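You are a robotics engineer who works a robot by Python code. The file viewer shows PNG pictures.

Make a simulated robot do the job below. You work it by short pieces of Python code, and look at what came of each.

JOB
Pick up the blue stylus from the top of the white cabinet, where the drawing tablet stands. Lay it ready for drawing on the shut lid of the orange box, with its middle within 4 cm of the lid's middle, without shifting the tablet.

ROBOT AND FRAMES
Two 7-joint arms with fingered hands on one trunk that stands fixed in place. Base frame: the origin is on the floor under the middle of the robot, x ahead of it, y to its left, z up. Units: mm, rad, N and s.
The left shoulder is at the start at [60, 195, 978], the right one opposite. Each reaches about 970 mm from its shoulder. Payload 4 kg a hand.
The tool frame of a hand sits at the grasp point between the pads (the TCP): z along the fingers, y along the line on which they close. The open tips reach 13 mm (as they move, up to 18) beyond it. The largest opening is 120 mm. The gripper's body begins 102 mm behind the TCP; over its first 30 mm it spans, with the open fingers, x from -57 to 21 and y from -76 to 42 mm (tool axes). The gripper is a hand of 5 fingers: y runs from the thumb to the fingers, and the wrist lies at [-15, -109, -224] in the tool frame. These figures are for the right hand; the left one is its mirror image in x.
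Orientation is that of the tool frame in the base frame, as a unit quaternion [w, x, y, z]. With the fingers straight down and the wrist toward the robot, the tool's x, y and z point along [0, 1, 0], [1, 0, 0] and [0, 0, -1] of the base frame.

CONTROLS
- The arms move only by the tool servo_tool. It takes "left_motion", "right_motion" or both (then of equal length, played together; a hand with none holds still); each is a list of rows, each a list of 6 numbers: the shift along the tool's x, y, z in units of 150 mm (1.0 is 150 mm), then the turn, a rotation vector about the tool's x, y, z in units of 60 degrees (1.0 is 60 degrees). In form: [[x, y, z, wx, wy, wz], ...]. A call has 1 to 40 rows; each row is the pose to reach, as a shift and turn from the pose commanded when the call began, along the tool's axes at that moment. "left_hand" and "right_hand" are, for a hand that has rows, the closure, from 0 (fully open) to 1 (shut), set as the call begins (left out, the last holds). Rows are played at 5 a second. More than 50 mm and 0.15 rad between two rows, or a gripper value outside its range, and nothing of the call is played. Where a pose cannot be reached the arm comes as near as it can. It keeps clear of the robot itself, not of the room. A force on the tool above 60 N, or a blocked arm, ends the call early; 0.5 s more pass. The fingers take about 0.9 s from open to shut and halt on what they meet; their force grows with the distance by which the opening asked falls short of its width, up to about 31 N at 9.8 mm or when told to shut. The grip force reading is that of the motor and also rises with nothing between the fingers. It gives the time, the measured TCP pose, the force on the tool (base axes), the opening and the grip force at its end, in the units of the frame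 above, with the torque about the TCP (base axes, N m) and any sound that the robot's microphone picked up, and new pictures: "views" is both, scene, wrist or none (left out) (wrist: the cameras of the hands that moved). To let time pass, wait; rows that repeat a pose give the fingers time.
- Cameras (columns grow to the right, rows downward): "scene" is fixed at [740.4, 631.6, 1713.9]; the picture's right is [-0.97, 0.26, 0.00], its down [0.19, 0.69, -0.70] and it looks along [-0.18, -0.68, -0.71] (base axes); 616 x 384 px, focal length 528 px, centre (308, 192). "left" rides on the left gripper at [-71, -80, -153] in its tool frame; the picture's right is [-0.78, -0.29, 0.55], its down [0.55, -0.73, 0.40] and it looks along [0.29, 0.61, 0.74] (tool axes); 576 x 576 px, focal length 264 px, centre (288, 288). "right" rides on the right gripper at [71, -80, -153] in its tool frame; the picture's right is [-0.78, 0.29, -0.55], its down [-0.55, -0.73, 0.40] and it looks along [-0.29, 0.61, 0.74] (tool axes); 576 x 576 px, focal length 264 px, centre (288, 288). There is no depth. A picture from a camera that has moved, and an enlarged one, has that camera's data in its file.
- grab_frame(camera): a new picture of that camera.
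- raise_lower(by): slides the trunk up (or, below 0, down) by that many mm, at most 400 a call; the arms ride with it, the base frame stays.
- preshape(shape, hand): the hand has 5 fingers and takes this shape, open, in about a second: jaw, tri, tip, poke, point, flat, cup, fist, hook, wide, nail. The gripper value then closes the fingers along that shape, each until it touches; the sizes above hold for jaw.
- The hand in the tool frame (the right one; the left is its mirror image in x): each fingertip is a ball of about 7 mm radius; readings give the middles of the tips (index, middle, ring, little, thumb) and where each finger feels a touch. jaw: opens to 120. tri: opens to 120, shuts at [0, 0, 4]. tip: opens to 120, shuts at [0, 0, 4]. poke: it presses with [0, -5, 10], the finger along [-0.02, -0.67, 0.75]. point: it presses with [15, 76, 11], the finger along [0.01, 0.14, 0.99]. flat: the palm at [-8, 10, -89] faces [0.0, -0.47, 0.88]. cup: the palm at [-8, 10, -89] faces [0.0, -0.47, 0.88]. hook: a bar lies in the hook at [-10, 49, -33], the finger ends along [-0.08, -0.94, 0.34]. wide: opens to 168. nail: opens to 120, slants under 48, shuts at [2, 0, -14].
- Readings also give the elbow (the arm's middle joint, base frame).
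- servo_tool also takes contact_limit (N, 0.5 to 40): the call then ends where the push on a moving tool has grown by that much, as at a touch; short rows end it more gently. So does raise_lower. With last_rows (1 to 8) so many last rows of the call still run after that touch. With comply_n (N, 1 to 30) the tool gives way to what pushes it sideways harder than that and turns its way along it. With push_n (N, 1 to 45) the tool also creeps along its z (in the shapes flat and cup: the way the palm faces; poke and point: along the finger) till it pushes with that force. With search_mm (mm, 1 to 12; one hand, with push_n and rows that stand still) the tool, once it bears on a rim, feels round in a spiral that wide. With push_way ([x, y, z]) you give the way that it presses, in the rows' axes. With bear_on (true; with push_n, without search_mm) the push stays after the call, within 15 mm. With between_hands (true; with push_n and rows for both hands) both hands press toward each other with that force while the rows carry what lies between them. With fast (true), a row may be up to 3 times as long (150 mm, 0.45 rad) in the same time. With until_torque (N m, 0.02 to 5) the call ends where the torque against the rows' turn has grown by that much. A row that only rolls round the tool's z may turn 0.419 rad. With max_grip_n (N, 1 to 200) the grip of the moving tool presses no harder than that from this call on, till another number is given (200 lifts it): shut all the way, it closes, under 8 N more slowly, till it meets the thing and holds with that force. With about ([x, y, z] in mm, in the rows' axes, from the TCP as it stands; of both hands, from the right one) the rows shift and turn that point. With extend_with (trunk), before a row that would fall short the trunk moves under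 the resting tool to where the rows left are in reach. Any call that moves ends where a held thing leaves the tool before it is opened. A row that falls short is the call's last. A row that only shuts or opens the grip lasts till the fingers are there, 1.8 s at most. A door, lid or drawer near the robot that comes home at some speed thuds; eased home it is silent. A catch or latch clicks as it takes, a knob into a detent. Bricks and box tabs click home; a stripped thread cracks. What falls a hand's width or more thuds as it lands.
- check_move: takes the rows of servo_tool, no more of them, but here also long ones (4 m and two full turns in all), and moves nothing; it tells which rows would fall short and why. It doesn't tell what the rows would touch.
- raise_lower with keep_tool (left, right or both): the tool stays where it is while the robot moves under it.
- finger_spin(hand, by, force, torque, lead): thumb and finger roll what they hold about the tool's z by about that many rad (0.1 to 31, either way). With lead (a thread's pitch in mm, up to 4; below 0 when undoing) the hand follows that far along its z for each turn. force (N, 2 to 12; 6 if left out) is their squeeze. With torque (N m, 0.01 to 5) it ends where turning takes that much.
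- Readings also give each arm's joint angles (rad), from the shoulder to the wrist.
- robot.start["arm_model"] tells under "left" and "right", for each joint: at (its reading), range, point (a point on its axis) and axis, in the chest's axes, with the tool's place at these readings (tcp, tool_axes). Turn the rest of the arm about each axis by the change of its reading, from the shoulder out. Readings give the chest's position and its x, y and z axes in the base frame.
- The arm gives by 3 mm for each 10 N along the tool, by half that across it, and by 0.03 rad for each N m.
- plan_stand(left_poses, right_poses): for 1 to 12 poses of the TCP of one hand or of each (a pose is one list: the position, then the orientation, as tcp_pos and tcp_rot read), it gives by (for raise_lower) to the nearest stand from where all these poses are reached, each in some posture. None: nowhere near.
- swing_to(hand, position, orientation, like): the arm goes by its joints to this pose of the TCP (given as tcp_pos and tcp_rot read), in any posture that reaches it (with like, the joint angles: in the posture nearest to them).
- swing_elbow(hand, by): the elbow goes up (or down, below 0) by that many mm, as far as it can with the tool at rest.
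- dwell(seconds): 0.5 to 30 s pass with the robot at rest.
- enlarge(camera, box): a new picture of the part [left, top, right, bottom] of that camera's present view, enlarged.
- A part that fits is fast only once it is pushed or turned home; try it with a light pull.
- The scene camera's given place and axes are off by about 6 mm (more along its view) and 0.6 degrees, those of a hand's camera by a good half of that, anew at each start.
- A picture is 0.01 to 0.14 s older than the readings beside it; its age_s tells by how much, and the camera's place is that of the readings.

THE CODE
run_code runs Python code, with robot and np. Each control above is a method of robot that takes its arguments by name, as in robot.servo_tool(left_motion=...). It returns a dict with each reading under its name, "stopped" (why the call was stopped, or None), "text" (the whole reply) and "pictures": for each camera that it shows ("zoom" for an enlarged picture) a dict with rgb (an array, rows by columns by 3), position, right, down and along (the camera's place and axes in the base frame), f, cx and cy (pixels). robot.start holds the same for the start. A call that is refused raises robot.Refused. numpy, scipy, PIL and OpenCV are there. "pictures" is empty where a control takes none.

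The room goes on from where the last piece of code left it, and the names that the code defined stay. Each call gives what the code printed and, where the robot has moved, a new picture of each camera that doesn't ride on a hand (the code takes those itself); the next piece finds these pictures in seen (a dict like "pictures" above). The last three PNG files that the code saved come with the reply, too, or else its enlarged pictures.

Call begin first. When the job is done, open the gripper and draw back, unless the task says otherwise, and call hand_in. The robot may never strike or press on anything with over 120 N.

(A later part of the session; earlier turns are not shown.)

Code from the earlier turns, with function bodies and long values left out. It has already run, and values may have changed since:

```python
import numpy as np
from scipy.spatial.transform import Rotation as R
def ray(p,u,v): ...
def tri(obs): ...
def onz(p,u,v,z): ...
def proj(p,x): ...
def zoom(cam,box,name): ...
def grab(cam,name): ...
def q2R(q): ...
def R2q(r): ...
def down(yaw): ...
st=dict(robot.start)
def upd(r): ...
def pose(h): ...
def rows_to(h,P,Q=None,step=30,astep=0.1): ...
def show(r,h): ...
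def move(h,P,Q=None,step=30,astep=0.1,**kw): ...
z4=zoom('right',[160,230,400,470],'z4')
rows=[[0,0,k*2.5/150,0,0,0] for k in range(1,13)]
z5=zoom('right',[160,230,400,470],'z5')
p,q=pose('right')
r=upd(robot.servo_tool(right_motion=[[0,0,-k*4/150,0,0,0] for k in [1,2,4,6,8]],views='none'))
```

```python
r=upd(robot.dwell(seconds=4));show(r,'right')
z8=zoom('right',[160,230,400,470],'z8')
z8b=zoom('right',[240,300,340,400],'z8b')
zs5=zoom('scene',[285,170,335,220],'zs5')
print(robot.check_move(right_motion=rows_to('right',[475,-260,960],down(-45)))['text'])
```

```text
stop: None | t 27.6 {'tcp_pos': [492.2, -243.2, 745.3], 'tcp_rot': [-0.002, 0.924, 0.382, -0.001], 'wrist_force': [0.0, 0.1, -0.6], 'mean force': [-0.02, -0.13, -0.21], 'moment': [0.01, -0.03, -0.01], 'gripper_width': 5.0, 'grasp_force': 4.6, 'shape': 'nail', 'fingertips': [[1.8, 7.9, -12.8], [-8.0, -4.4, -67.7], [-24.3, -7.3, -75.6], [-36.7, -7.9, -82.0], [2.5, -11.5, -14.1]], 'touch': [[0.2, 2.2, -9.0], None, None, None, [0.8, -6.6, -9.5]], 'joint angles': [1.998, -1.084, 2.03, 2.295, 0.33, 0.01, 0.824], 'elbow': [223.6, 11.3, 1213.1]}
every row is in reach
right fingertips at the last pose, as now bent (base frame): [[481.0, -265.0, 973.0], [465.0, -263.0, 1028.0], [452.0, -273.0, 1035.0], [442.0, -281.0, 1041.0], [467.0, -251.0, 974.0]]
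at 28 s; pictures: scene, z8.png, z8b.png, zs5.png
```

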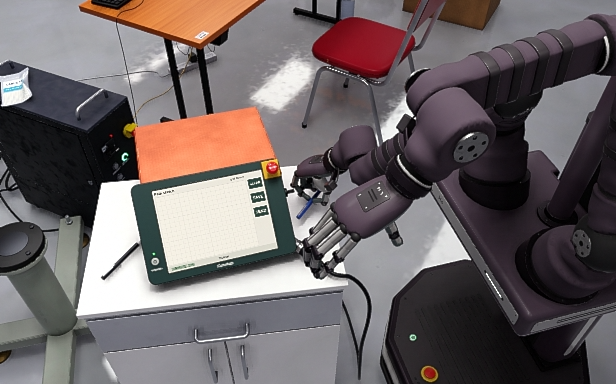

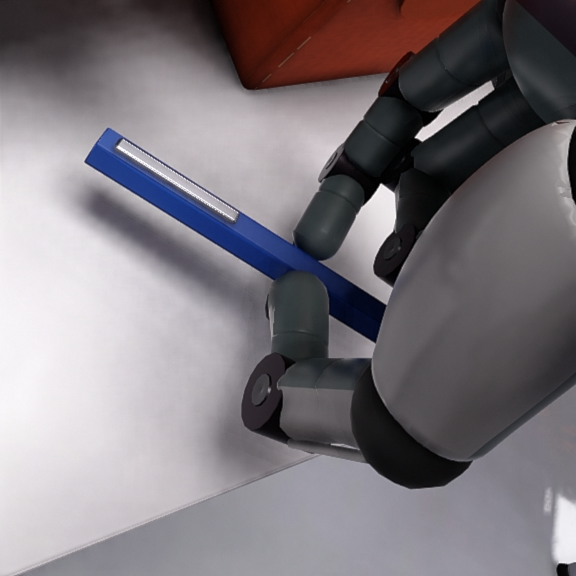

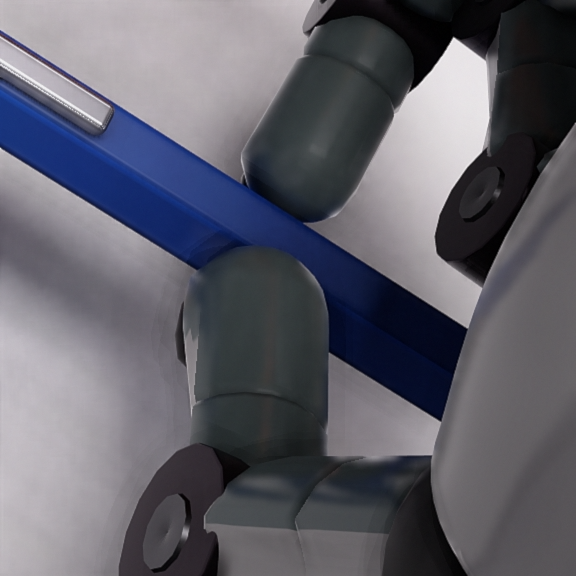

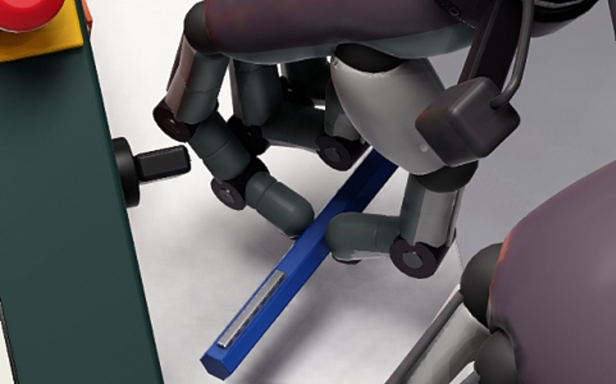

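```python
r=move('right',[472,-275,765],down(-45),step=8,views='none')
if r['stopped'] is None:
    r=move('right',[472,-290,900],down(-45),step=10,views='none')
z9=zoom('right',[160,230,400,470],'z9')
print(robot.check_move(right_motion=rows_to('right',[520,-400,900],down(-45)))['text'])
print(robot.check_move(right_motion=rows_to('right',[728,-405,900],down(-45)))['text'])
print(robot.check_move(right_motion=rows_to('right',[728,-405,835],down(-45)))['text'])
R3=grab('right','r3')
```

```text
stop: None | t 29.3 {'tcp_pos': [472.0, -277.7, 764.7], 'tcp_rot': [0.001, 0.924, 0.382, 0.001], 'wrist_force': [-0.4, 0.2, 0.0], 'moment': [0.01, 0.0, 0.02], 'gripper_width': 5.0, 'grasp_force': 4.9, 'shape': 'nail', 'fingertips': [[1.8, 7.9, -12.8], [-8.0, -4.4, -67.7], [-24.3, -7.3, -75.6], [-36.7, -7.9, -82.0], [2.5, -11.5, -14.1]], 'touch': [[-0.1, 3.3, -9.2], None, None, None, [1.8, -7.1, -10.4]], 'joint angles': [1.991, -0.988, 1.958, 2.377, 0.29, -0.035, 0.759], 'elbow': [212.6, -14.2, 1240.9]}
stop: None | t 32.6 {'tcp_pos': [472.5, -288.6, 898.7], 'tcp_rot': [-0.001, 0.924, 0.382, -0.002], 'wrist_force': [0.0, -0.2, 0.6], 'moment': [0.01, -0.02, -0.01], 'gripper_width': 5.0, 'grasp_force': 5.2, 'shape': 'nail', 'fingertips': [[1.8, 7.9, -12.8], [-8.0, -4.4, -67.7], [-24.3, -7.3, -75.6], [-36.7, -7.9, -82.0], [2.4, -13.9, -13.7]], 'touch': [[-0.9, 2.9, -8.3], None, None, None, [1.1, -7.7, -10.9]], 'joint angles': [1.672, -0.845, 1.543, 2.292, 0.15, 0.344, 0.674], 'elbow': [120.7, -32.9, 1288.3]}
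every row is in reach
right fingertips at the last pose, as now bent (base frame): [[526.0, -404.0, 914.0], [510.0, -402.0, 969.0], [497.0, -412.0, 977.0], [487.0, -420.0, 983.0], [511.0, -389.0, 915.0]]
every row is in reach
right fingertips at the last pose, as now bent (base frame): [[734.0, -409.0, 915.0], [718.0, -407.0, 970.0], [705.0, -417.0, 978.0], [695.0, -425.0, 984.0], [719.0, -394.0, 916.0]]
every row is in reach
right fingertips at the last pose, as now bent (base frame): [[735.0, -409.0, 850.0], [718.0, -407.0, 905.0], [705.0, -417.0, 913.0], [695.0, -425.0, 919.0], [720.0, -394.0, 851.0]]
at 33 s; pictures: scene, z9.png, r3.png
```

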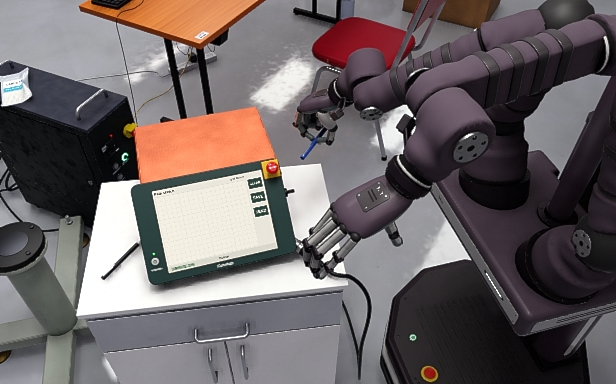

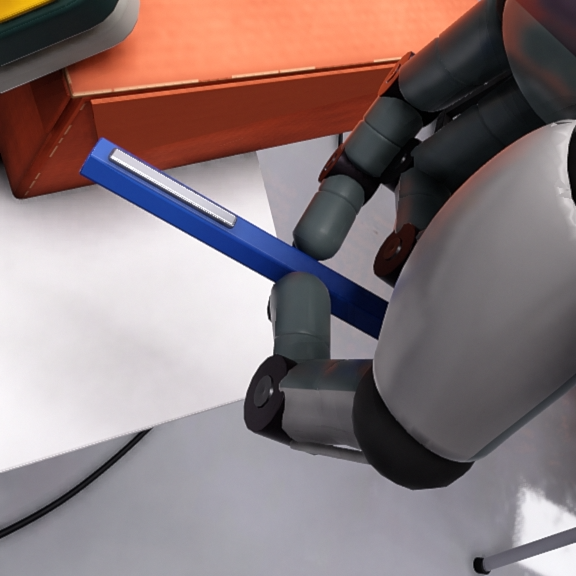

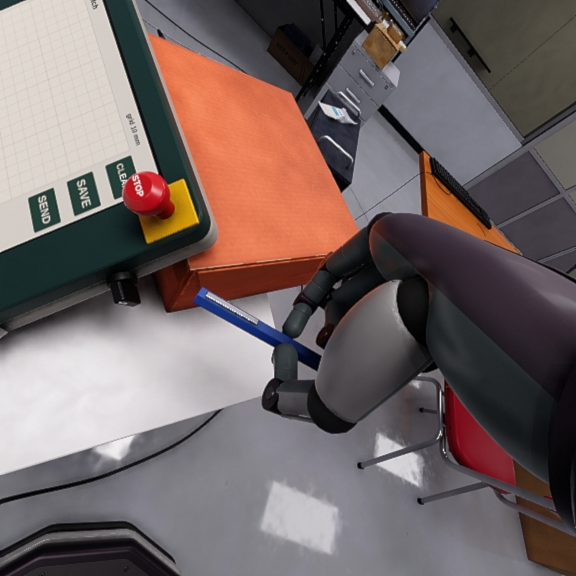

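```python
r=move('right',[505,-375,895],down(-45),step=12,views='none')
if r['stopped'] is None:
    r=move('right',[600,-400,885],down(-45),step=12,views='none')
if r['stopped'] is None:
    r=move('right',[727,-405,880],down(-45),step=12,views='none')
R4=grab('right','r4')
z10=zoom('right',[160,230,400,470],'z10')
zs6=zoom('scene',[120,60,320,200],'zs6')
```

```text
stop: None | t 34.8 {'tcp_pos': [505.3, -374.6, 896.3], 'tcp_rot': [0.0, 0.924, 0.382, 0.001], 'wrist_force': [0.5, 0.1, -0.1], 'moment': [0.03, -0.03, 0.02], 'gripper_width': 5.0, 'grasp_force': 4.7, 'shape': 'nail', 'fingertips': [[1.8, 7.9, -12.8], [-8.0, -4.4, -67.7], [-24.3, -7.3, -75.6], [-36.7, -7.9, -82.0], [2.4, -13.9, -13.7]], 'touch': [[-1.2, 3.3, -8.2], None, None, None, [0.7, -7.2, -11.1]], 'joint angles': [1.948, -0.707, 1.6, 2.166, 0.056, 0.274, 0.571], 'elbow': [179.0, -100.9, 1295.4]}
stop: None | t 37.0 {'tcp_pos': [584.1, -395.1, 886.9], 'tcp_rot': [0.001, 0.924, 0.382, 0.001], 'wrist_force': [0.1, 0.2, 0.2], 'moment': [0.0, 0.05, 0.0], 'gripper_width': 5.0, 'grasp_force': 4.9, 'shape': 'nail', 'fingertips': [[1.8, 7.9, -12.8], [-8.0, -4.4, -67.7], [-24.3, -7.3, -75.6], [-36.7, -7.9, -82.0], [2.4, -13.9, -13.7]], 'touch': [[-0.2, 3.0, -8.1], None, None, None, [1.5, -6.9, -11.5]], 'joint angles': [2.258, -0.808, 1.792, 1.854, 0.253, 0.37, 0.419], 'elbow': [254.8, -108.5, 1257.3]}
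stop: None | t 37.3 {'tcp_pos': [584.5, -395.0, 886.7], 'tcp_rot': [0.001, 0.924, 0.382, 0.001], 'wrist_force': [0.1, -0.8, 0.6], 'moment': [0.03, 0.02, 0.04], 'gripper_width': 5.0, 'grasp_force': 5.1, 'shape': 'nail', 'fingertips': [[1.8, 7.9, -12.8], [-8.0, -4.4, -67.7], [-24.3, -7.3, -75.6], [-36.7, -7.9, -82.0], [2.4, -13.9, -13.7]], 'touch': [[-1.1, 2.9, -7.4], None, None, None, [0.6, -6.3, -10.9]], 'joint angles': [2.258, -0.81, 1.794, 1.852, 0.253, 0.37, 0.419], 'elbow': [254.8, -108.5, 1257.3]}
at 37 s; pictures: scene, r4.png, z10.png, zs6.png
```

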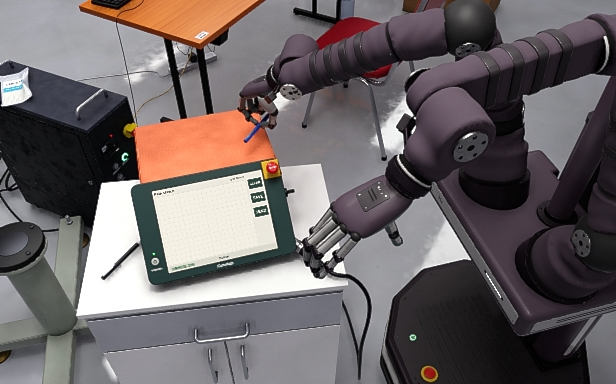

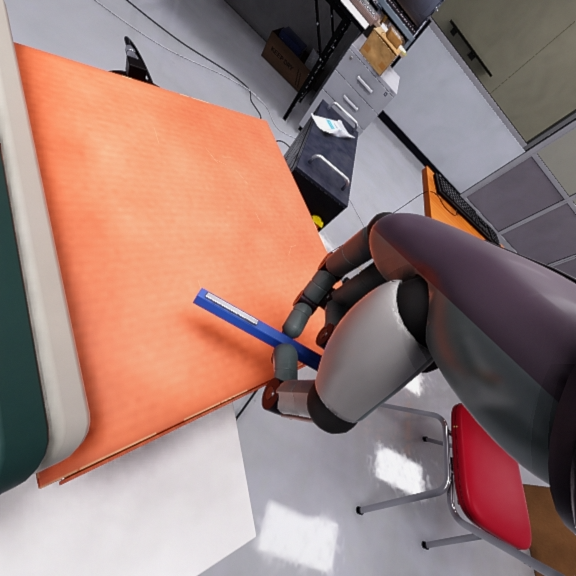

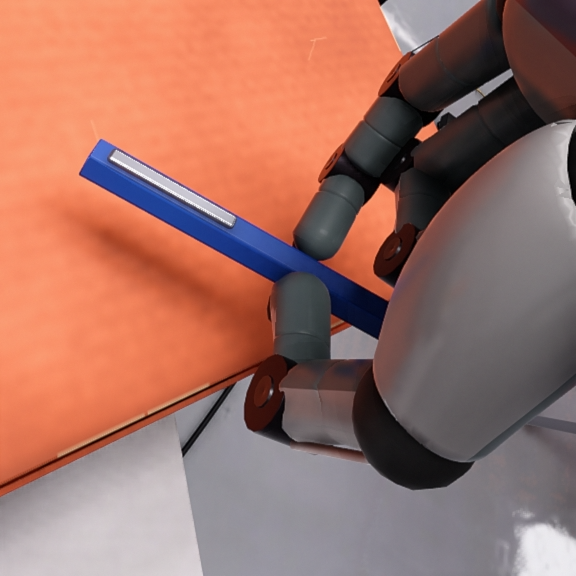

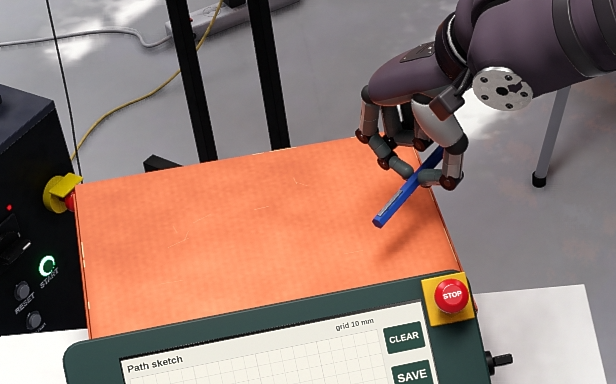

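```python
print(r['text'])
for yaw in [-45,-25,-10,0,15,30]:
    print(yaw,robot.check_move(right_motion=rows_to('right',[727,-405,880],down(yaw),step=12,astep=0.05))['text'].split('\n')[0])
```

```text
clock: 37.3
left_tcp_pos: [539.9, 171.1, 1080.3]
left_tcp_rot: [-0.001, 0.708, 0.707, -0.001]
left_wrist_force: [0.3, 0.2, 0.2]
left_moment: [-0.01, -0.03, 0.01]
left_gripper_width: 119.9
left_grasp_force: 0.1
left_shape: jaw
left_fingertips: [[-5.8, 67.1, 5.4], [11.0, 67.4, 5.6], [27.8, 67.9, 0.8], [42.5, 69.0, -17.6], [-0.2, -67.2, 2.0]]
left_joint angles: [-1.674, 0.579, -1.665, 1.78, 0.265, 0.778, -0.061]
left_elbow: [77.7, 115.0, 1320.8]
right_tcp_pos: [584.5, -395.0, 886.7]
right_tcp_rot: [0.001, 0.924, 0.382, 0.001]
right_wrist_force: [0.1, -0.8, 0.6]
right_moment: [0.03, 0.02, 0.04]
right_gripper_width: 5.0
right_grasp_force: 5.1
right_shape: nail
right_fingertips: [[1.8, 7.9, -12.8], [-8.0, -4.4, -67.7], [-24.3, -7.3, -75.6], [-36.7, -7.9, -82.0], [2.4, -13.9, -13.7]]
right_touch: [[-1.1, 2.9, -7.4], -, -, -, [0.6, -6.3, -10.9]]
right_joint angles: [2.258, -0.81, 1.794, 1.852, 0.253, 0.37, 0.419]
right_elbow: [254.8, -108.5, 1257.3]
right hand out of reach, approached as far as the arm can: row 1 (row 1: joint 1 at its end (1 is at the shoulder); short by 11.0 mm and 0.0 rad)
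right joints allow a turn about the tool's z of: [0.349, 0.0]
trunk travel left (down, up): [-400.0, 190.0]
chest position: [1.3, -0.8, 977.4]
chest axes: [[1.0, 0.0, -0.0017], [0.0, 1.0, 0.0003], [0.0017, -0.0003, 1.0]]
-45 right hand would fall short: row 1, 2, 3, 4, 5, 6, 7, 8, 9, 10, 11, 12 (row 1: joint 1 at its end (1 is at the shoulder); short by 11.0 mm and 0.0 rad; another posture of the arm reaches the last pose; with extend_with the robot looks for a place from which the rows are in reach)
-25 right hand would fall short: row 1, 2, 3, 4, 5, 6, 7, 8, 9, 10, 11, 12 (row 1: joint 1 at its end (1 is at the shoulder); short by 11.0 mm and 0.017 rad; another posture of the arm reaches the last pose; with extend_with the robot looks for a place from which the rows are in reach)
-10 right hand would fall short: row 1, 2, 3, 4, 5, 6, 7, 8, 9, 10, 11, 12, 13 (row 1: joint 1 at its end (1 is at the shoulder); short by 10.0 mm and 0.035 rad; another posture of the arm reaches the last pose; with extend_with the robot looks for a place from which the rows are in reach)
0 right hand would fall short: row 1, 2, 3, 4, 5, 6, 7, 8, 9, 10, 11, 12, 13, 14, 15, 16 (row 1: joint 1 at its end (1 is at the shoulder); short by 8.0 mm and 0.035 rad; another posture of the arm reaches the last pose; with extend_with the robot looks for a place from which the rows are in reach)
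15 right hand would fall short: row 1, 2, 3, 4, 5, 6, 7, 8, 9, 10, 11, 12, 13, 14, 15, 16, 17, 18, 19, 20, 21 (row 1: joint 1 at its end (1 is at the shoulder); short by 6.0 mm and 0.035 rad; another posture of the arm reaches the last pose; with extend_with the robot looks for a place from which the rows are in reach)
30 right hand would fall short: row 1, 2, 3, 4, 5, 6, 7, 8, 9, 10, 11, 12, 13, 14, 15, 16, 17, 18, 19, 20, 21, 22, 23, 24, 25, 26, 27 (row 1: joint 1 at its end (1 is at the shoulder); short by 4.0 mm and 0.035 rad; another posture of the arm reaches the last pose; with extend_with the robot looks for a place from which the rows are in reach)
at 37 s; pictures: scene
```

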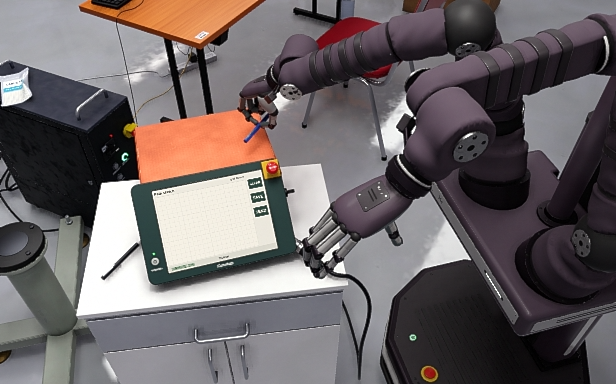

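```python
from scipy.optimize import least_squares
AM=robot.start['arm_model']['right']
at=np.array(AM['at']);rng=np.array(AM['range']);pts=np.array(AM['point']);axs=np.array(AM['axis'])
def fk(qq,chest=None):
    if chest is None: chest=np.array(st['chest position'])
    Rm=np.eye(3);t=np.zeros(3);P=[]
    for i in range(7):
        P.append(Rm@pts[i]+t+chest)
        a=axs[i]/np.linalg.norm(axs[i]);Ri=R.from_rotvec(a*(qq[i]-at[i])).as_matrix()
        t=t+Rm@(pts[i]-Ri@pts[i]);Rm=Rm@Ri
    return Rm@np.array(AM['tcp'])+t+chest,R.from_matrix(Rm@np.array(AM['tool_axes']).T),np.array(P)
q0=np.array(st['right_joint angles'])
print(fk(q0)[0],R2q(fk(q0)[1]),fk(q0)[2].round())
def ik(P,Q,j1,qi,dz=0):
    ch=np.array(st['chest position'])+[0,0,dz]
    def f(x):
        p,r_,_=fk(np.r_[j1,x],ch);return np.r_[(p-P)/300,(r_*Q.inv()).as_rotvec()]
    s=least_squares(f,np.clip(qi[1:],rng[1:,0]+1e-3,rng[1:,1]-1e-3),bounds=(rng[1:,0],rng[1:,1]))
    qq=np.r_[j1,s.x];return qq,np.linalg.norm(s.fun),fk(qq,ch)[2][3]
for name,P,yaw,dz in [('here',[584,-395,887],-45,0),('goal',[727,-405,838],-45,0),('goal',[727,-405,838],0,0),('goal',[727,-405,838],-45,100),('goal',[727,-405,838],0,100)]:
    print(name,yaw,dz);qi=q0.copy()
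    for j1 in np.arange(2.25,-0.6,-0.3):
        qi,e,el=ik(np.array(P),down(yaw),j1,qi,dz);print('  ',qi.round(2),round(e,3),el.round())
```

```text
[ 585.05970202 -394.46707012  890.00826574] [0.0018695702898430771, 0.9238245370676953, 0.3828064036907026, 0.001996675231597087] [[  60. -137.  822.]
 [  60. -194.  978.]
 [ 109. -163. 1067.]
 [ 254. -107. 1262.]
 [ 358. -156. 1228.]
 [ 497. -328. 1113.]
 [ 527. -358. 1057.]]
here -45 0
   [ 2.25 -0.81  1.79  1.86  0.25  0.36  0.42] 0.011 [ 253. -105. 1262.]
   [ 1.95 -0.43  1.65  2.27 -1.2   0.24  1.66] 0.188 [ 150. -186. 1321.]
   [ 1.65  0.35  1.55  2.28 -1.71  0.83  1.73] 0.202 [  88. -424. 1246.]
   [ 1.35  0.8   1.52  2.13 -1.85  1.34  1.63] 0.046 [ 153. -503. 1125.]
   [ 1.05  0.38  1.02  2.09 -1.61  0.93  1.7 ] 0.0 [ 162. -409. 1241.]
   [ 0.75  0.27  0.65  2.09 -1.53  0.79  1.7 ] 0.0 [ 166. -370. 1267.]
   [ 0.45  0.23  0.32  2.09 -1.47  0.71  1.69] 0.0 [ 170. -346. 1279.]
   [ 0.15  0.22 -0.01  2.09 -1.42  0.64  1.68] 0.0 [ 174. -325. 1287.]
   [-0.15  0.24 -0.34  2.09 -1.36  0.58  1.66] 0.0 [ 178. -304. 1294.]
   [-0.45  0.29 -0.68  2.09 -1.27  0.49  1.62] 0.0 [ 186. -274. 1300.]
goal -45 0
   [ 2.25 -1.16  1.77  1.71  0.5   0.34  0.49] 0.364 [ 294.  -23. 1182.]
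   [ 1.95 -0.87  1.57  2.25 -1.58 -0.06  2.32] 0.615 [ 195.  -50. 1272.]
   [ 1.65  0.75  1.48  2.2  -2.1   0.83  1.72] 0.615 [  78. -511. 1135.]
   [ 1.35  1.11  1.47  1.98 -2.19  1.2   1.53] 0.379 [ 166. -530. 1018.]
   [ 1.05  1.24  1.47  1.7  -2.2   1.45  1.42] 0.122 [ 259. -487.  989.]
   [ 0.75  0.86  0.91  1.55 -1.77  1.13  1.53] 0.0 [ 287. -427. 1120.]
   [ 0.45  0.69  0.42  1.56 -1.51  0.86  1.55] 0.0 [ 292. -369. 1181.]
   [ 0.15  0.66 -0.    1.55 -1.28  0.68  1.5 ] 0.0 [ 302. -316. 1207.]
   [-0.15  0.72 -0.42  1.52 -0.94  0.52  1.34] 0.0 [ 317. -255. 1215.]
   [-0.45  1.   -1.    1.33  0.09  0.5   0.65] 0.0 [ 352. -154. 1176.]
goal 0 0
   [ 2.25 -1.06  1.6   1.7   1.39  0.59 -1.07] 0.468 [ 283.  -50. 1213.]
   [ 1.95 -0.33  1.6   2.24 -1.35 -0.13  1.1 ] 0.653 [ 138. -220. 1323.]
   [ 1.65  0.91  1.51  2.12 -1.93  0.56  0.83] 0.522 [  76. -532. 1082.]
   [ 1.35  1.14  1.52  1.87 -1.9   0.87  0.66] 0.265 [ 167. -530. 1011.]
   [ 1.05  1.23  1.52  1.54 -1.84  1.11  0.52] 0.011 [ 258. -487.  996.]
   [ 0.75  0.72  0.75  1.52 -1.2   0.57  0.47] 0.0 [ 263. -423. 1157.]
   [ 0.45  0.64  0.32  1.47 -0.77  0.44  0.23] 0.0 [ 280. -371. 1193.]
   [ 0.15  0.65 -0.09  1.36 -0.21  0.43 -0.16] 0.0 [ 301. -320. 1206.]
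   [-0.15  0.79 -0.64  1.21  0.52  0.56 -0.63] 0.0 [ 331. -255. 1198.]
   [-0.45  1.23 -1.56  1.24  1.53  0.96 -1.  ] 0.076 [ 376. -131. 1127.]
goal -45 100
   [ 2.25 -1.47  1.67  2.04 -1.23 -0.37  2.41] 0.419 [ 310.   29. 1194.]
   [ 1.95 -1.47  1.68  2.29 -1.13 -0.27  2.39] 0.734 [ 225.   88. 1215.]
   [ 1.65 -1.47  1.67  2.52 -1.16 -0.21  2.48] 1.025 [ 125.  120. 1227.]
   [ 1.35  1.47  1.43  1.94 -2.5   1.27  1.46] 0.36 [ 174. -519.  994.]
   [ 1.05  1.48  1.43  1.64 -2.42  1.44  1.39] 0.086 [ 268. -472. 1006.]
   [ 0.75  0.98  0.78  1.57 -1.93  1.02  1.68] 0.0 [ 303. -432. 1177.]
   [ 0.45  0.82  0.3   1.58 -1.71  0.74  1.77] 0.0 [ 320. -373. 1240.]
   [ 0.15  0.8  -0.12  1.58 -1.5   0.52  1.78] 0.0 [ 335. -312. 1268.]
   [-0.15  0.89 -0.54  1.56 -1.11  0.31  1.62] 0.0 [ 355. -238. 1271.]
   [-0.45  1.49 -1.48  1.2   1.11  0.64  0.14] 0.009 [ 393.  -91. 1144.]
goal 0 100
   [ 2.25 -1.44  1.68  2.1  -0.87 -0.71  1.44] 0.534 [ 309.   26. 1202.]
   [ 1.95 -1.39  1.69  2.32 -0.77 -0.55  1.37] 0.83 [ 224.   76. 1239.]
   [ 1.65  1.42  1.46  2.1  -2.28  0.73  0.69] 0.537 [  70. -541. 1004.]
   [ 1.35  1.43  1.48  1.84 -2.16  0.91  0.62] 0.246 [ 173. -523. 1009.]
   [ 1.05  1.22  1.25  1.55 -1.88  0.86  0.61] 0.0 [ 258. -488. 1089.]
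   [ 0.75  0.85  0.62  1.56 -1.48  0.41  0.7 ] 0.0 [ 284. -433. 1214.]
   [ 0.45  0.77  0.21  1.53 -1.01  0.23  0.45] 0.0 [ 308. -376. 1254.]
   [ 0.15  0.81 -0.18  1.35  0.01  0.28 -0.35] 0.0 [ 338. -313. 1263.]
   [-0.15  1.02 -0.84  1.17  1.02  0.56 -0.97] 0.0 [ 374. -233. 1239.]
   [-0.45  1.45 -1.62  1.35  1.83  0.93 -1.13] 0.136 [ 391.  -98. 1161.]
at 37 s; pictures: none, as the robot has not moved
```

```python
def err(qq,P,Q,ch):
    p,r_,_=fk(qq,ch);return np.r_[(p-P)/300,(r_*Q.inv()).as_rotvec()]
def jac(qq,P,Q,ch):
    e=err(qq,P,Q,ch);return np.array([(err(qq+1e-5*np.eye(7)[i],P,Q,ch)-e)/1e-5 for i in range(7)]).T
def solve(qq,P,Q,ch):
    qq=qq.copy()
    for _ in range(40):
        e=err(qq,P,Q,ch)
        if np.linalg.norm(e)<1e-5:break
        J=jac(qq,P,Q,ch);d=-J.T@np.linalg.solve(J@J.T+1e-4*np.eye(6),e);qq+=d*min(1,0.15/np.linalg.norm(d))
    return qq
def manifold(qq,P,Q,dz=0,n=60,h=0.1):
    ch=np.array(st['chest position'])+[0,0,dz];P=np.array(P,float)
    qq=solve(qq,P,Q,ch);out=[qq];prev=-np.eye(7)[0]
    for _ in range(n):
        v=np.linalg.svd(jac(qq,P,Q,ch))[2][-1]
        if v@prev<0:v=-v
        prev=v;qq=solve(qq+h*v,P,Q,ch);out.append(qq)
    return out,ch
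qa=np.array([1.948,-0.707,1.6,2.166,0.056,0.274,0.571])
for P,yaw,dz in [([584,-395,887],-45,0),([505,-375,895],-45,0),([472,-289,899],-45,0),([472,-350,899],-45,0),([505,-375,895],-10,0),([505,-375,895],-45,-100),([584,-395,887],-45,-100)]:
    out,ch=manifold(qa,P,down(yaw),dz,n=48)
    print(P,yaw,dz)
    for o in out[::4]:print('   ',o.round(2),fk(o,ch)[2][3].round(),'LIM' if np.any((o<rng[:,0])|(o>rng[:,1])) else '')
```

```text
[584, -395, 887] -45 0
    [ 2.27 -0.74  1.85  1.9   0.03  0.33  0.61] [ 246. -125. 1272.] LIM
    [ 2.26 -0.83  1.78  1.84  0.32  0.38  0.36] [ 258. -103. 1258.] LIM
    [ 2.27 -0.94  1.69  1.79  0.6   0.46  0.14] [ 273.  -80. 1238.] LIM
    [ 2.28 -1.07  1.57  1.75  0.87  0.58 -0.05] [ 290.  -55. 1209.] LIM
    [ 2.31 -1.23  1.43  1.72  1.13  0.74 -0.2 ] [ 311.  -31. 1167.] LIM
    [ 2.37 -1.42  1.26  1.71  1.35  0.93 -0.28] [ 334.  -13. 1113.] LIM
    [ 2.46 -1.61  1.08  1.7   1.55  1.14 -0.31] [ 354.  -10. 1049.] LIM
    [ 2.57 -1.79  0.89  1.7   1.73  1.35 -0.3 ] [370. -22. 985.] LIM
    [ 2.71 -1.94  0.67  1.71  1.9   1.54 -0.25] [379. -48. 927.] LIM
    [ 2.88 -2.05  0.44  1.73  2.07  1.71 -0.17] [382. -85. 879.] LIM
    [ 3.07 -2.12  0.19  1.75  2.24  1.86 -0.07] [ 380. -127.  841.] LIM
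    [ 3.26 -2.15 -0.05  1.77  2.42  1.99  0.05] [ 374. -172.  814.] LIM
    [ 3.45 -2.15 -0.29  1.8   2.61  2.09  0.19] [ 364. -219.  797.] LIM
[505, -375, 895] -45 0
    [ 1.97 -0.71  1.62  2.16  0.06  0.27  0.57] [ 183.  -99. 1297.] 
    [ 1.94 -0.64  1.63  2.22 -0.23  0.24  0.83] [ 172. -117. 1305.] 
    [ 1.92 -0.57  1.62  2.27 -0.53  0.23  1.09] [ 161. -136. 1313.] 
    [ 1.89 -0.5   1.6   2.31 -0.82  0.24  1.34] [ 149. -160. 1319.] 
    [ 1.86 -0.38  1.59  2.34 -1.12  0.3   1.57] [ 134. -197. 1325.] 
    [ 1.84 -0.18  1.63  2.35 -1.36  0.47  1.72] [ 114. -262. 1322.] 
    [ 2.01 -0.04  1.85  2.35 -1.46  0.61  1.76] [ 104. -307. 1311.] 
    [ 2.29 -0.02  2.13  2.35 -1.47  0.63  1.76] [ 102. -314. 1309.] LIM
    [ 2.57 -0.02  2.42  2.35 -1.48  0.64  1.76] [ 102. -317. 1308.] LIM
    [ 2.85 -0.01  2.7   2.35 -1.48  0.64  1.76] [ 101. -318. 1307.] LIM
    [ 3.14 -0.01  2.99  2.35 -1.48  0.65  1.76] [ 101. -320. 1307.] LIM
    [ 3.42 -0.01  3.27  2.35 -1.48  0.65  1.76] [ 101. -321. 1306.] LIM
    [ 3.7  -0.01  3.55  2.35 -1.49  0.65  1.76] [ 101. -322. 1306.] LIM
[472, -289, 899] -45 0
    [ 1.68 -0.85  1.55  2.29  0.15  0.34  0.67] [ 126.  -32. 1286.] 
    [ 1.65 -0.76  1.56  2.35 -0.13  0.3   0.93] [ 116.  -56. 1299.] 
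    [ 1.61 -0.68  1.56  2.4  -0.42  0.29  1.19] [ 107.  -80. 1310.] 
    [ 1.57 -0.59  1.53  2.44 -0.71  0.31  1.44] [  98. -110. 1320.] 
    [ 1.51 -0.47  1.49  2.47 -1.    0.39  1.66] [  89. -154. 1329.] 
    [ 1.4  -0.28  1.42  2.49 -1.23  0.54  1.83] [  81. -218. 1331.] 
    [ 1.17 -0.13  1.24  2.5  -1.35  0.68  1.89] [  80. -272. 1323.] 
    [ 0.89 -0.08  0.97  2.5  -1.38  0.74  1.91] [  80. -292. 1318.] 
    [ 0.61 -0.06  0.69  2.5  -1.4   0.77  1.91] [  81. -301. 1315.] 
    [ 0.32 -0.05  0.41  2.5  -1.41  0.78  1.92] [  81. -306. 1313.] 
    [ 0.03 -0.05  0.13  2.5  -1.41  0.8   1.92] [  81. -311. 1312.] 
    [-0.25 -0.05 -0.15  2.5  -1.42  0.81  1.92] [  82. -315. 1310.] 
    [-0.53 -0.05 -0.43  2.5  -1.43  0.83  1.93] [  82. -320. 1309.] 
[472, -350, 899] -45 0
    [ 1.79 -0.74  1.51  2.27  0.09  0.27  0.58] [ 149.  -76. 1300.] 
    [ 1.76 -0.67  1.51  2.33 -0.2   0.24  0.84] [ 137.  -95. 1309.] 
    [ 1.72 -0.61  1.49  2.38 -0.49  0.23  1.1 ] [ 127. -114. 1317.] 
    [ 1.67 -0.53  1.45  2.42 -0.78  0.24  1.35] [ 115. -138. 1324.] 
    [ 1.6  -0.43  1.39  2.45 -1.07  0.3   1.57] [ 101. -174. 1329.] 
    [ 1.45 -0.27  1.27  2.46 -1.3   0.44  1.72] [  85. -229. 1330.] 
    [ 1.19 -0.16  1.05  2.47 -1.39  0.55  1.78] [  76. -270. 1324.] 
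    [ 0.9  -0.11  0.79  2.47 -1.43  0.61  1.79] [  73. -290. 1319.] 
    [ 0.61 -0.09  0.51  2.47 -1.45  0.65  1.8 ] [  71. -301. 1316.] 
    [ 0.33 -0.08  0.23  2.47 -1.46  0.67  1.8 ] [  70. -310. 1313.] 
    [ 0.04 -0.08 -0.05  2.47 -1.47  0.69  1.81] [  69. -317. 1310.] 
    [-0.25 -0.08 -0.32  2.47 -1.48  0.72  1.81] [  69. -325. 1307.] 
    [-0.53 -0.1  -0.6   2.47 -1.5   0.75  1.81] [  68. -334. 1304.] 
[505, -375, 895] -10 0
    [ 1.86 -0.2   1.59  2.21 -0.26  0.2   0.1 ] [ 117. -257. 1322.] 
    [ 1.78 -0.15  1.51  2.26 -0.54  0.18  0.35] [ 107. -273. 1320.] 
    [ 1.63 -0.1   1.37  2.29 -0.79  0.18  0.56] [  99. -289. 1317.] 
    [ 1.4  -0.07  1.14  2.31 -0.96  0.2   0.7 ] [  92. -302. 1314.] 
    [ 1.13 -0.05  0.86  2.32 -1.03  0.21  0.76] [  89. -309. 1312.] 
    [ 0.85 -0.04  0.58  2.32 -1.08  0.22  0.79] [  87. -314. 1310.] 
    [ 0.57 -0.04  0.3   2.33 -1.11  0.22  0.82] [  86. -318. 1309.] 
    [ 0.28 -0.04  0.02  2.33 -1.13  0.23  0.83] [  84. -321. 1308.] 
    [-0.   -0.04 -0.26  2.33 -1.15  0.24  0.85] [  83. -324. 1307.] 
    [-0.28 -0.04 -0.54  2.33 -1.18  0.25  0.87] [  82. -328. 1305.] 
    [-0.57 -0.06 -0.82  2.33 -1.22  0.26  0.9 ] [  79. -334. 1303.] 
    [-0.85 -0.09 -1.09  2.34 -1.28  0.29  0.94] [  75. -346. 1298.] 
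    [-1.1  -0.2  -1.3   2.34 -1.4   0.4   1.01] [  65. -380. 1280.] 
[505, -375, 895] -45 -100
    [ 1.75 -0.65  1.39  2.01 -0.    0.55  0.54] [ 134. -105. 1213.] 
    [ 1.67 -0.53  1.39  2.07 -0.28  0.54  0.78] [ 114. -140. 1224.] 
    [ 1.55 -0.41  1.36  2.12 -0.56  0.57  1.  ] [  95. -180. 1230.] 
    [ 1.38 -0.28  1.25  2.15 -0.8   0.64  1.19] [  79. -225. 1230.] 
    [ 1.12 -0.18  1.05  2.17 -0.95  0.71  1.3 ] [  70. -262. 1226.] 
    [ 0.84 -0.14  0.79  2.18 -1.03  0.76  1.35] [  66. -283. 1221.] 
    [ 0.55 -0.11  0.53  2.18 -1.07  0.8   1.38] [  64. -296. 1217.] 
    [ 0.26 -0.1   0.25  2.18 -1.1   0.82  1.39] [  63. -307. 1214.] 
    [-0.03 -0.1  -0.02  2.18 -1.13  0.85  1.41] [  62. -316. 1211.] 
    [-0.32 -0.11 -0.29  2.19 -1.15  0.87  1.43] [  61. -326. 1207.] 
    [-0.61 -0.13 -0.56  2.19 -1.19  0.91  1.44] [  61. -338. 1202.] 
    [-0.9  -0.17 -0.82  2.19 -1.23  0.96  1.47] [  60. -356. 1193.] 
    [-1.18 -0.26 -1.05  2.2  -1.31  1.07  1.5 ] [  63. -387. 1175.] 
[584, -395, 887] -45 -100
    [ 2.12 -0.65  1.71  1.76 -0.03  0.58  0.58] [ 204. -133. 1196.] 
    [ 2.11 -0.52  1.8   1.82 -0.32  0.57  0.81] [ 186. -168. 1208.] 
    [ 2.14 -0.39  1.91  1.87 -0.6   0.6   1.02] [ 168. -207. 1215.] 
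    [ 2.26 -0.26  2.1   1.9  -0.83  0.66  1.18] [ 155. -249. 1215.] LIM
    [ 2.48 -0.18  2.37  1.92 -0.97  0.73  1.27] [ 147. -278. 1211.] LIM
    [ 2.74 -0.14  2.66  1.93 -1.04  0.77  1.31] [ 144. -296. 1207.] LIM
    [ 3.   -0.13  2.95  1.93 -1.09  0.8   1.34] [ 142. -308. 1204.] LIM
    [ 3.27 -0.12  3.24  1.94 -1.12  0.83  1.36] [ 140. -319. 1200.] LIM
    [ 3.55 -0.13  3.53  1.94 -1.16  0.86  1.38] [ 139. -329. 1196.] LIM
    [ 3.81 -0.15  3.82  1.94 -1.2   0.89  1.4 ] [ 138. -341. 1191.] LIM
    [ 4.07 -0.19  4.11  1.94 -1.26  0.95  1.42] [ 137. -359. 1182.] LIM
    [ 4.29 -0.28  4.4   1.95 -1.35  1.05  1.45] [ 137. -388. 1164.] LIM
    [ 4.41 -0.46  4.63  1.95 -1.49  1.23  1.48] [ 144. -434. 1124.] LIM
at 37 s; pictures: none, as the robot has not moved
```

```python
r=move('right',[505,-375,895],down(-45),step=12,views='none')
r=move('right',[490,-355,895],down(-25),step=8,astep=0.04,views='none')
q0=np.array(st['right_joint angles']);p,q=pose('right')
out,ch=manifold(q0,fk(q0)[0],fk(q0)[1],0,n=36)
for o in out[::2]:print('   ',o.round(2),fk(o,ch)[2][3].round(),'LIM' if np.any((o<rng[:,0])|(o>rng[:,1])) else '')
z11=zoom('right',[160,230,400,470],'z11')
```

```text
stop: None | t 39.2 {'tcp_pos': [506.4, -376.1, 895.4], 'tcp_rot': [0.001, 0.924, 0.382, 0.002], 'wrist_force': [-0.7, -0.9, -0.5], 'moment': [0.0, -0.01, -0.01], 'gripper_width': 4.5, 'grasp_force': 5.6, 'shape': 'nail', 'fingertips': [[1.8, 7.9, -12.8], [-8.0, -4.4, -67.7], [-24.3, -7.3, -75.6], [-36.7, -7.9, -82.0], [3.1, -13.2, -13.8]], 'touch': [[1.0, 2.5, -7.9], None, None, None, [0.1, -7.0, -10.8]], 'joint angles': [1.977, -0.763, 1.588, 2.122, 0.271, 0.304, 0.379], 'elbow': [191.6, -85.5, 1285.4]}
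stop: None | t 41.5 {'tcp_pos': [489.8, -354.7, 895.0], 'tcp_rot': [0.0, 0.843, 0.537, -0.003], 'wrist_force': [0.7, 0.4, 0.2], 'moment': [-0.03, 0.0, -0.01], 'gripper_width': 4.6, 'grasp_force': 4.9, 'shape': 'nail', 'fingertips': [[1.8, 7.9, -12.8], [-8.0, -4.4, -67.7], [-24.3, -7.3, -75.6], [-36.7, -7.9, -82.0], [3.1, -13.2, -13.8]], 'touch': [[-0.5, 3.4, -8.6], None, None, None, [1.5, -6.8, -9.8]], 'joint angles': [1.81, -0.511, 1.529, 2.232, 0.136, 0.204, 0.112], 'elbow': [136.8, -151.4, 1324.1]}
    [ 1.81 -0.51  1.53  2.23  0.14  0.2   0.11] [ 137. -152. 1321.] 
    [ 1.79 -0.49  1.53  2.26 -0.01  0.18  0.24] [ 132. -159. 1323.] 
    [ 1.77 -0.46  1.52  2.29 -0.15  0.16  0.38] [ 128. -166. 1325.] 
    [ 1.75 -0.44  1.5   2.31 -0.29  0.15  0.51] [ 123. -172. 1326.] 
    [ 1.73 -0.42  1.49  2.34 -0.44  0.14  0.64] [ 120. -179. 1327.] 
    [ 1.71 -0.4   1.46  2.36 -0.58  0.13  0.77] [ 116. -185. 1328.] 
    [ 1.69 -0.38  1.43  2.38 -0.73  0.12  0.9 ] [ 112. -192. 1328.] 
    [ 1.67 -0.36  1.4   2.4  -0.88  0.12  1.02] [ 108. -199. 1329.] 
    [ 1.64 -0.34  1.36  2.41 -1.02  0.12  1.15] [ 104. -208. 1329.] 
    [ 1.6  -0.31  1.32  2.42 -1.17  0.14  1.26] [  99. -220. 1329.] 
    [ 1.53 -0.26  1.25  2.43 -1.3   0.17  1.36] [  92. -237. 1328.] 
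    [ 1.42 -0.2   1.16  2.44 -1.39  0.23  1.42] [  86. -257. 1326.] 
    [ 1.29 -0.16  1.04  2.44 -1.44  0.27  1.45] [  81. -272. 1323.] 
    [ 1.15 -0.13  0.91  2.44 -1.47  0.3   1.46] [  77. -284. 1320.] 
    [ 1.01 -0.11  0.77  2.44 -1.48  0.33  1.47] [  75. -292. 1318.] 
    [ 0.86 -0.1   0.64  2.44 -1.5   0.35  1.47] [  74. -298. 1317.] 
    [ 0.72 -0.09  0.5   2.44 -1.5   0.36  1.47] [  72. -303. 1315.] 
    [ 0.57 -0.09  0.36  2.44 -1.51  0.38  1.48] [  71. -307. 1314.] 
    [ 0.43 -0.08  0.22  2.44 -1.52  0.39  1.48] [  70. -311. 1312.]
at 41 s; pictures: scene, z11.png
```

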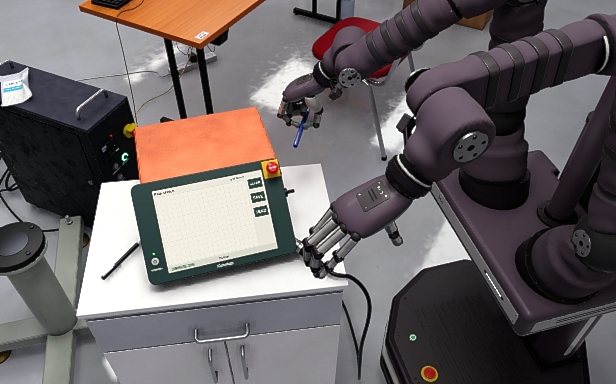

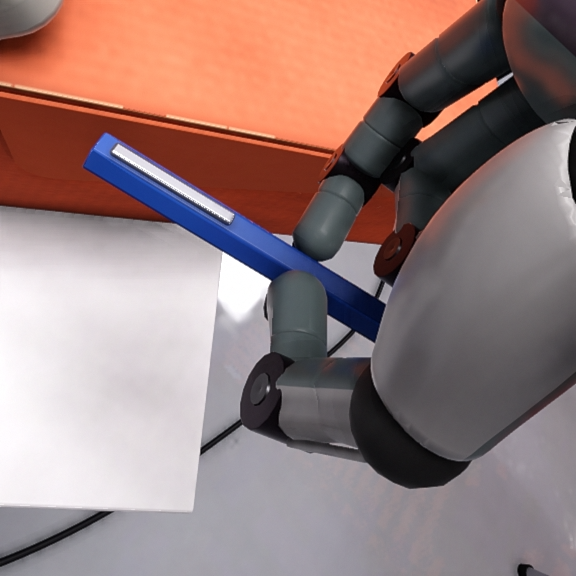

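```python
def dev(a,b):
    p0,r0,_=fk(a);return max(np.linalg.norm(fk(a+(b-a)*s)[0]-p0) for s in np.linspace(0,1,11))
print([ (a,b,round(dev(out[a],out[b]),1)) for a,b in [(0,6),(6,12),(12,18),(18,24),(24,30),(30,36),(0,36)]])
P0=list(map(float,st['right_tcp_pos']));Q0=R2q(down(-25))
r=upd(robot.swing_to(hand='right',position=P0,orientation=Q0,like=[float(x) for x in out[6]]));show(r,'right');print(out[6].round(2))
z12=zoom('right',[160,230,400,470],'z12')
```

```text
[(0, 6, np.float64(3.1)), (6, 12, np.float64(2.6)), (12, 18, np.float64(1.9)), (18, 24, np.float64(4.0)), (24, 30, np.float64(2.7)), (30, 36, np.float64(1.1)), (0, 36, np.float64(63.3))]
stop: None | t 43.0 {'tcp_pos': [489.8, -354.8, 894.7], 'tcp_rot': [-0.002, 0.843, 0.538, 0.001], 'wrist_force': [-0.6, 0.4, -0.4], 'moment': [0.03, -0.01, 0.02], 'gripper_width': 4.1, 'grasp_force': 5.1, 'shape': 'nail', 'fingertips': [[1.8, 7.9, -12.8], [-8.0, -4.4, -67.7], [-24.3, -7.3, -75.6], [-36.7, -7.9, -82.0], [2.8, -11.8, -14.3]], 'touch': [[-0.7, 3.5, -8.1], None, None, None, [1.6, -7.0, -10.5]], 'joint angles': [1.754, -0.435, 1.503, 2.313, -0.288, 0.147, 0.503], 'elbow': [124.7, -174.9, 1324.7]}
[ 1.75 -0.44  1.5   2.31 -0.29  0.15  0.51]
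at 43 s; pictures: scene, z12.png
```

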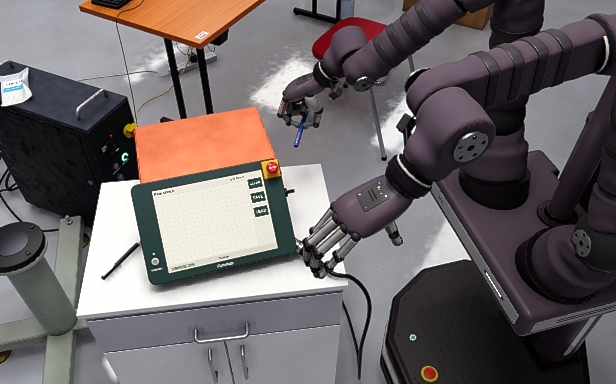

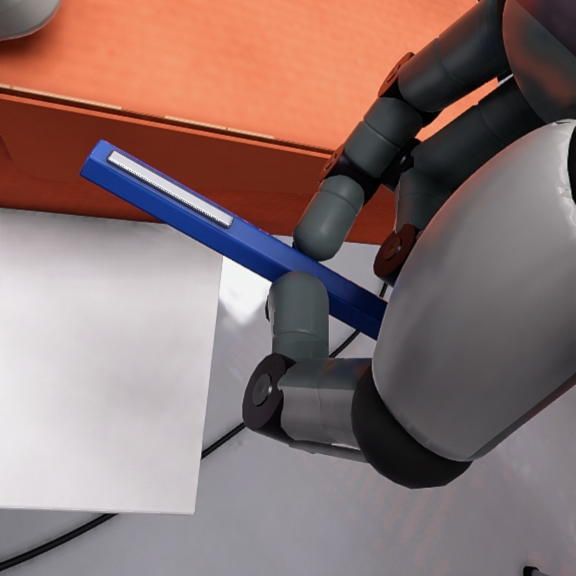

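```python
for k in [12,18,23,28,33]:
    r=upd(robot.swing_to(hand='right',position=P0,orientation=Q0,like=[float(x) for x in out[k]]))
    print(k,r['stopped'],r['right_tcp_pos'],r['right_joint angles'],r['right_gripper_width'],r['right_grasp_force'],r.get('right_touch'))
    if r['stopped'] or r['right_gripper_width']<3.0: break
z13=zoom('right',[160,230,400,470],'z13')
for yaw in [-25,-10]:
    print(yaw,robot.check_move(right_motion=rows_to('right',[727,-405,880],down(yaw),step=12,astep=0.05))['text'].split('\n')[0])
```

```text
12 None [490.0, -355.3, 895.0] [1.705, -0.391, 1.45, 2.361, -0.616, 0.131, 0.798] 4.1 5.3 [[-1.1, 2.7, -8.1], None, None, None, [0.7, -6.7, -9.7]]
18 None [490.2, -354.7, 894.9] [1.614, -0.311, 1.333, 2.417, -1.108, 0.136, 1.213] 4.1 5.4 [[-0.8, 2.7, -8.2], None, None, None, [1.1, -6.9, -10.3]]
23 None [490.1, -356.1, 896.0] [1.337, -0.169, 1.075, 2.433, -1.417, 0.253, 1.431] 4.1 4.8 [[-0.5, 2.8, -7.8], None, None, None, [0.7, -7.1, -11.0]]
28 None [490.3, -355.7, 896.0] [1.028, -0.113, 0.787, 2.436, -1.484, 0.318, 1.468] 4.1 5.3 [[-0.2, 3.4, -7.8], None, None, None, [0.9, -7.1, -10.8]]
33 None [490.3, -356.2, 896.4] [0.712, -0.093, 0.489, 2.433, -1.491, 0.356, 1.463] 4.1 5.2 [[-1.2, 2.9, -8.6], None, None, None, [1.6, -7.6, -11.1]]
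-25 every row is in reach
-10 every row is in reach
at 49 s; pictures: scene, z13.png
```

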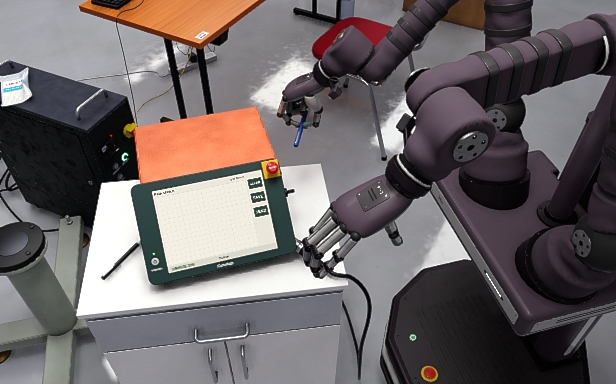

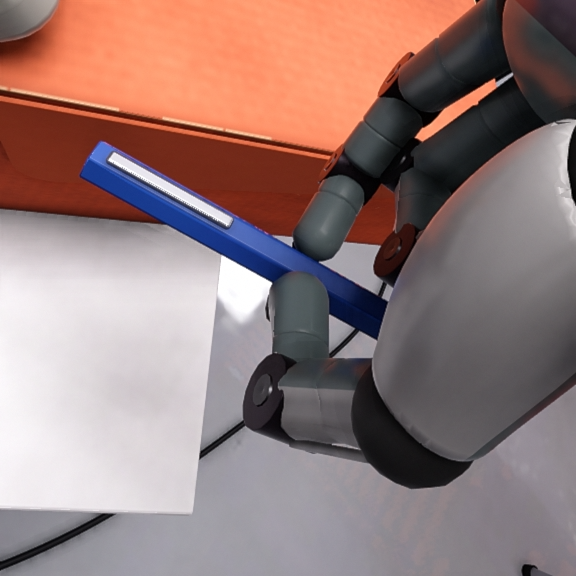

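```python
r=move('right',[530,-392,890],down(-25),step=10,views='none')
if r['stopped'] is None:
    r=move('right',[728,-405,872],down(-25),step=12,views='none')
R5=grab('right','r5')
z14=zoom('right',[160,230,400,470],'z14')
zs7=zoom('scene',[120,60,320,200],'zs7')
```

```text
stop: None | t 51.2 {'tcp_pos': [529.6, -390.4, 888.3], 'tcp_rot': [-0.002, 0.843, 0.537, 0.001], 'wrist_force': [-0.1, -0.3, -0.1], 'moment': [0.01, 0.01, 0.0], 'gripper_width': 4.1, 'grasp_force': 5.1, 'shape': 'nail', 'fingertips': [[1.8, 7.9, -12.8], [-8.0, -4.4, -67.7], [-24.3, -7.3, -75.6], [-36.7, -7.9, -82.0], [2.8, -11.8, -14.3]], 'touch': [[-1.4, 2.7, -7.9], None, None, None, [1.4, -7.1, -10.5]], 'joint angles': [0.728, 0.04, 0.463, 2.286, -1.494, 0.372, 1.389], 'elbow': [106.7, -330.8, 1297.3]}
stop: None | t 55.6 {'tcp_pos': [728.5, -403.4, 870.6], 'tcp_rot': [0.002, 0.844, 0.537, 0.0], 'wrist_force': [0.4, -0.2, -0.4], 'moment': [0.01, -0.01, 0.02], 'gripper_width': 4.1, 'grasp_force': 5.1, 'shape': 'nail', 'fingertips': [[1.8, 7.9, -12.8], [-8.0, -4.4, -67.7], [-24.3, -7.3, -75.6], [-36.7, -7.9, -82.0], [2.8, -11.8, -14.3]], 'touch': [[-0.8, 3.3, -7.8], None, None, None, [1.3, -6.7, -12.5]], 'joint angles': [0.475, 0.599, 0.424, 1.564, -1.335, 0.651, 1.105], 'elbow': [268.3, -372.2, 1202.5]}
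at 56 s; pictures: scene, r5.png, z14.png, zs7.png
```

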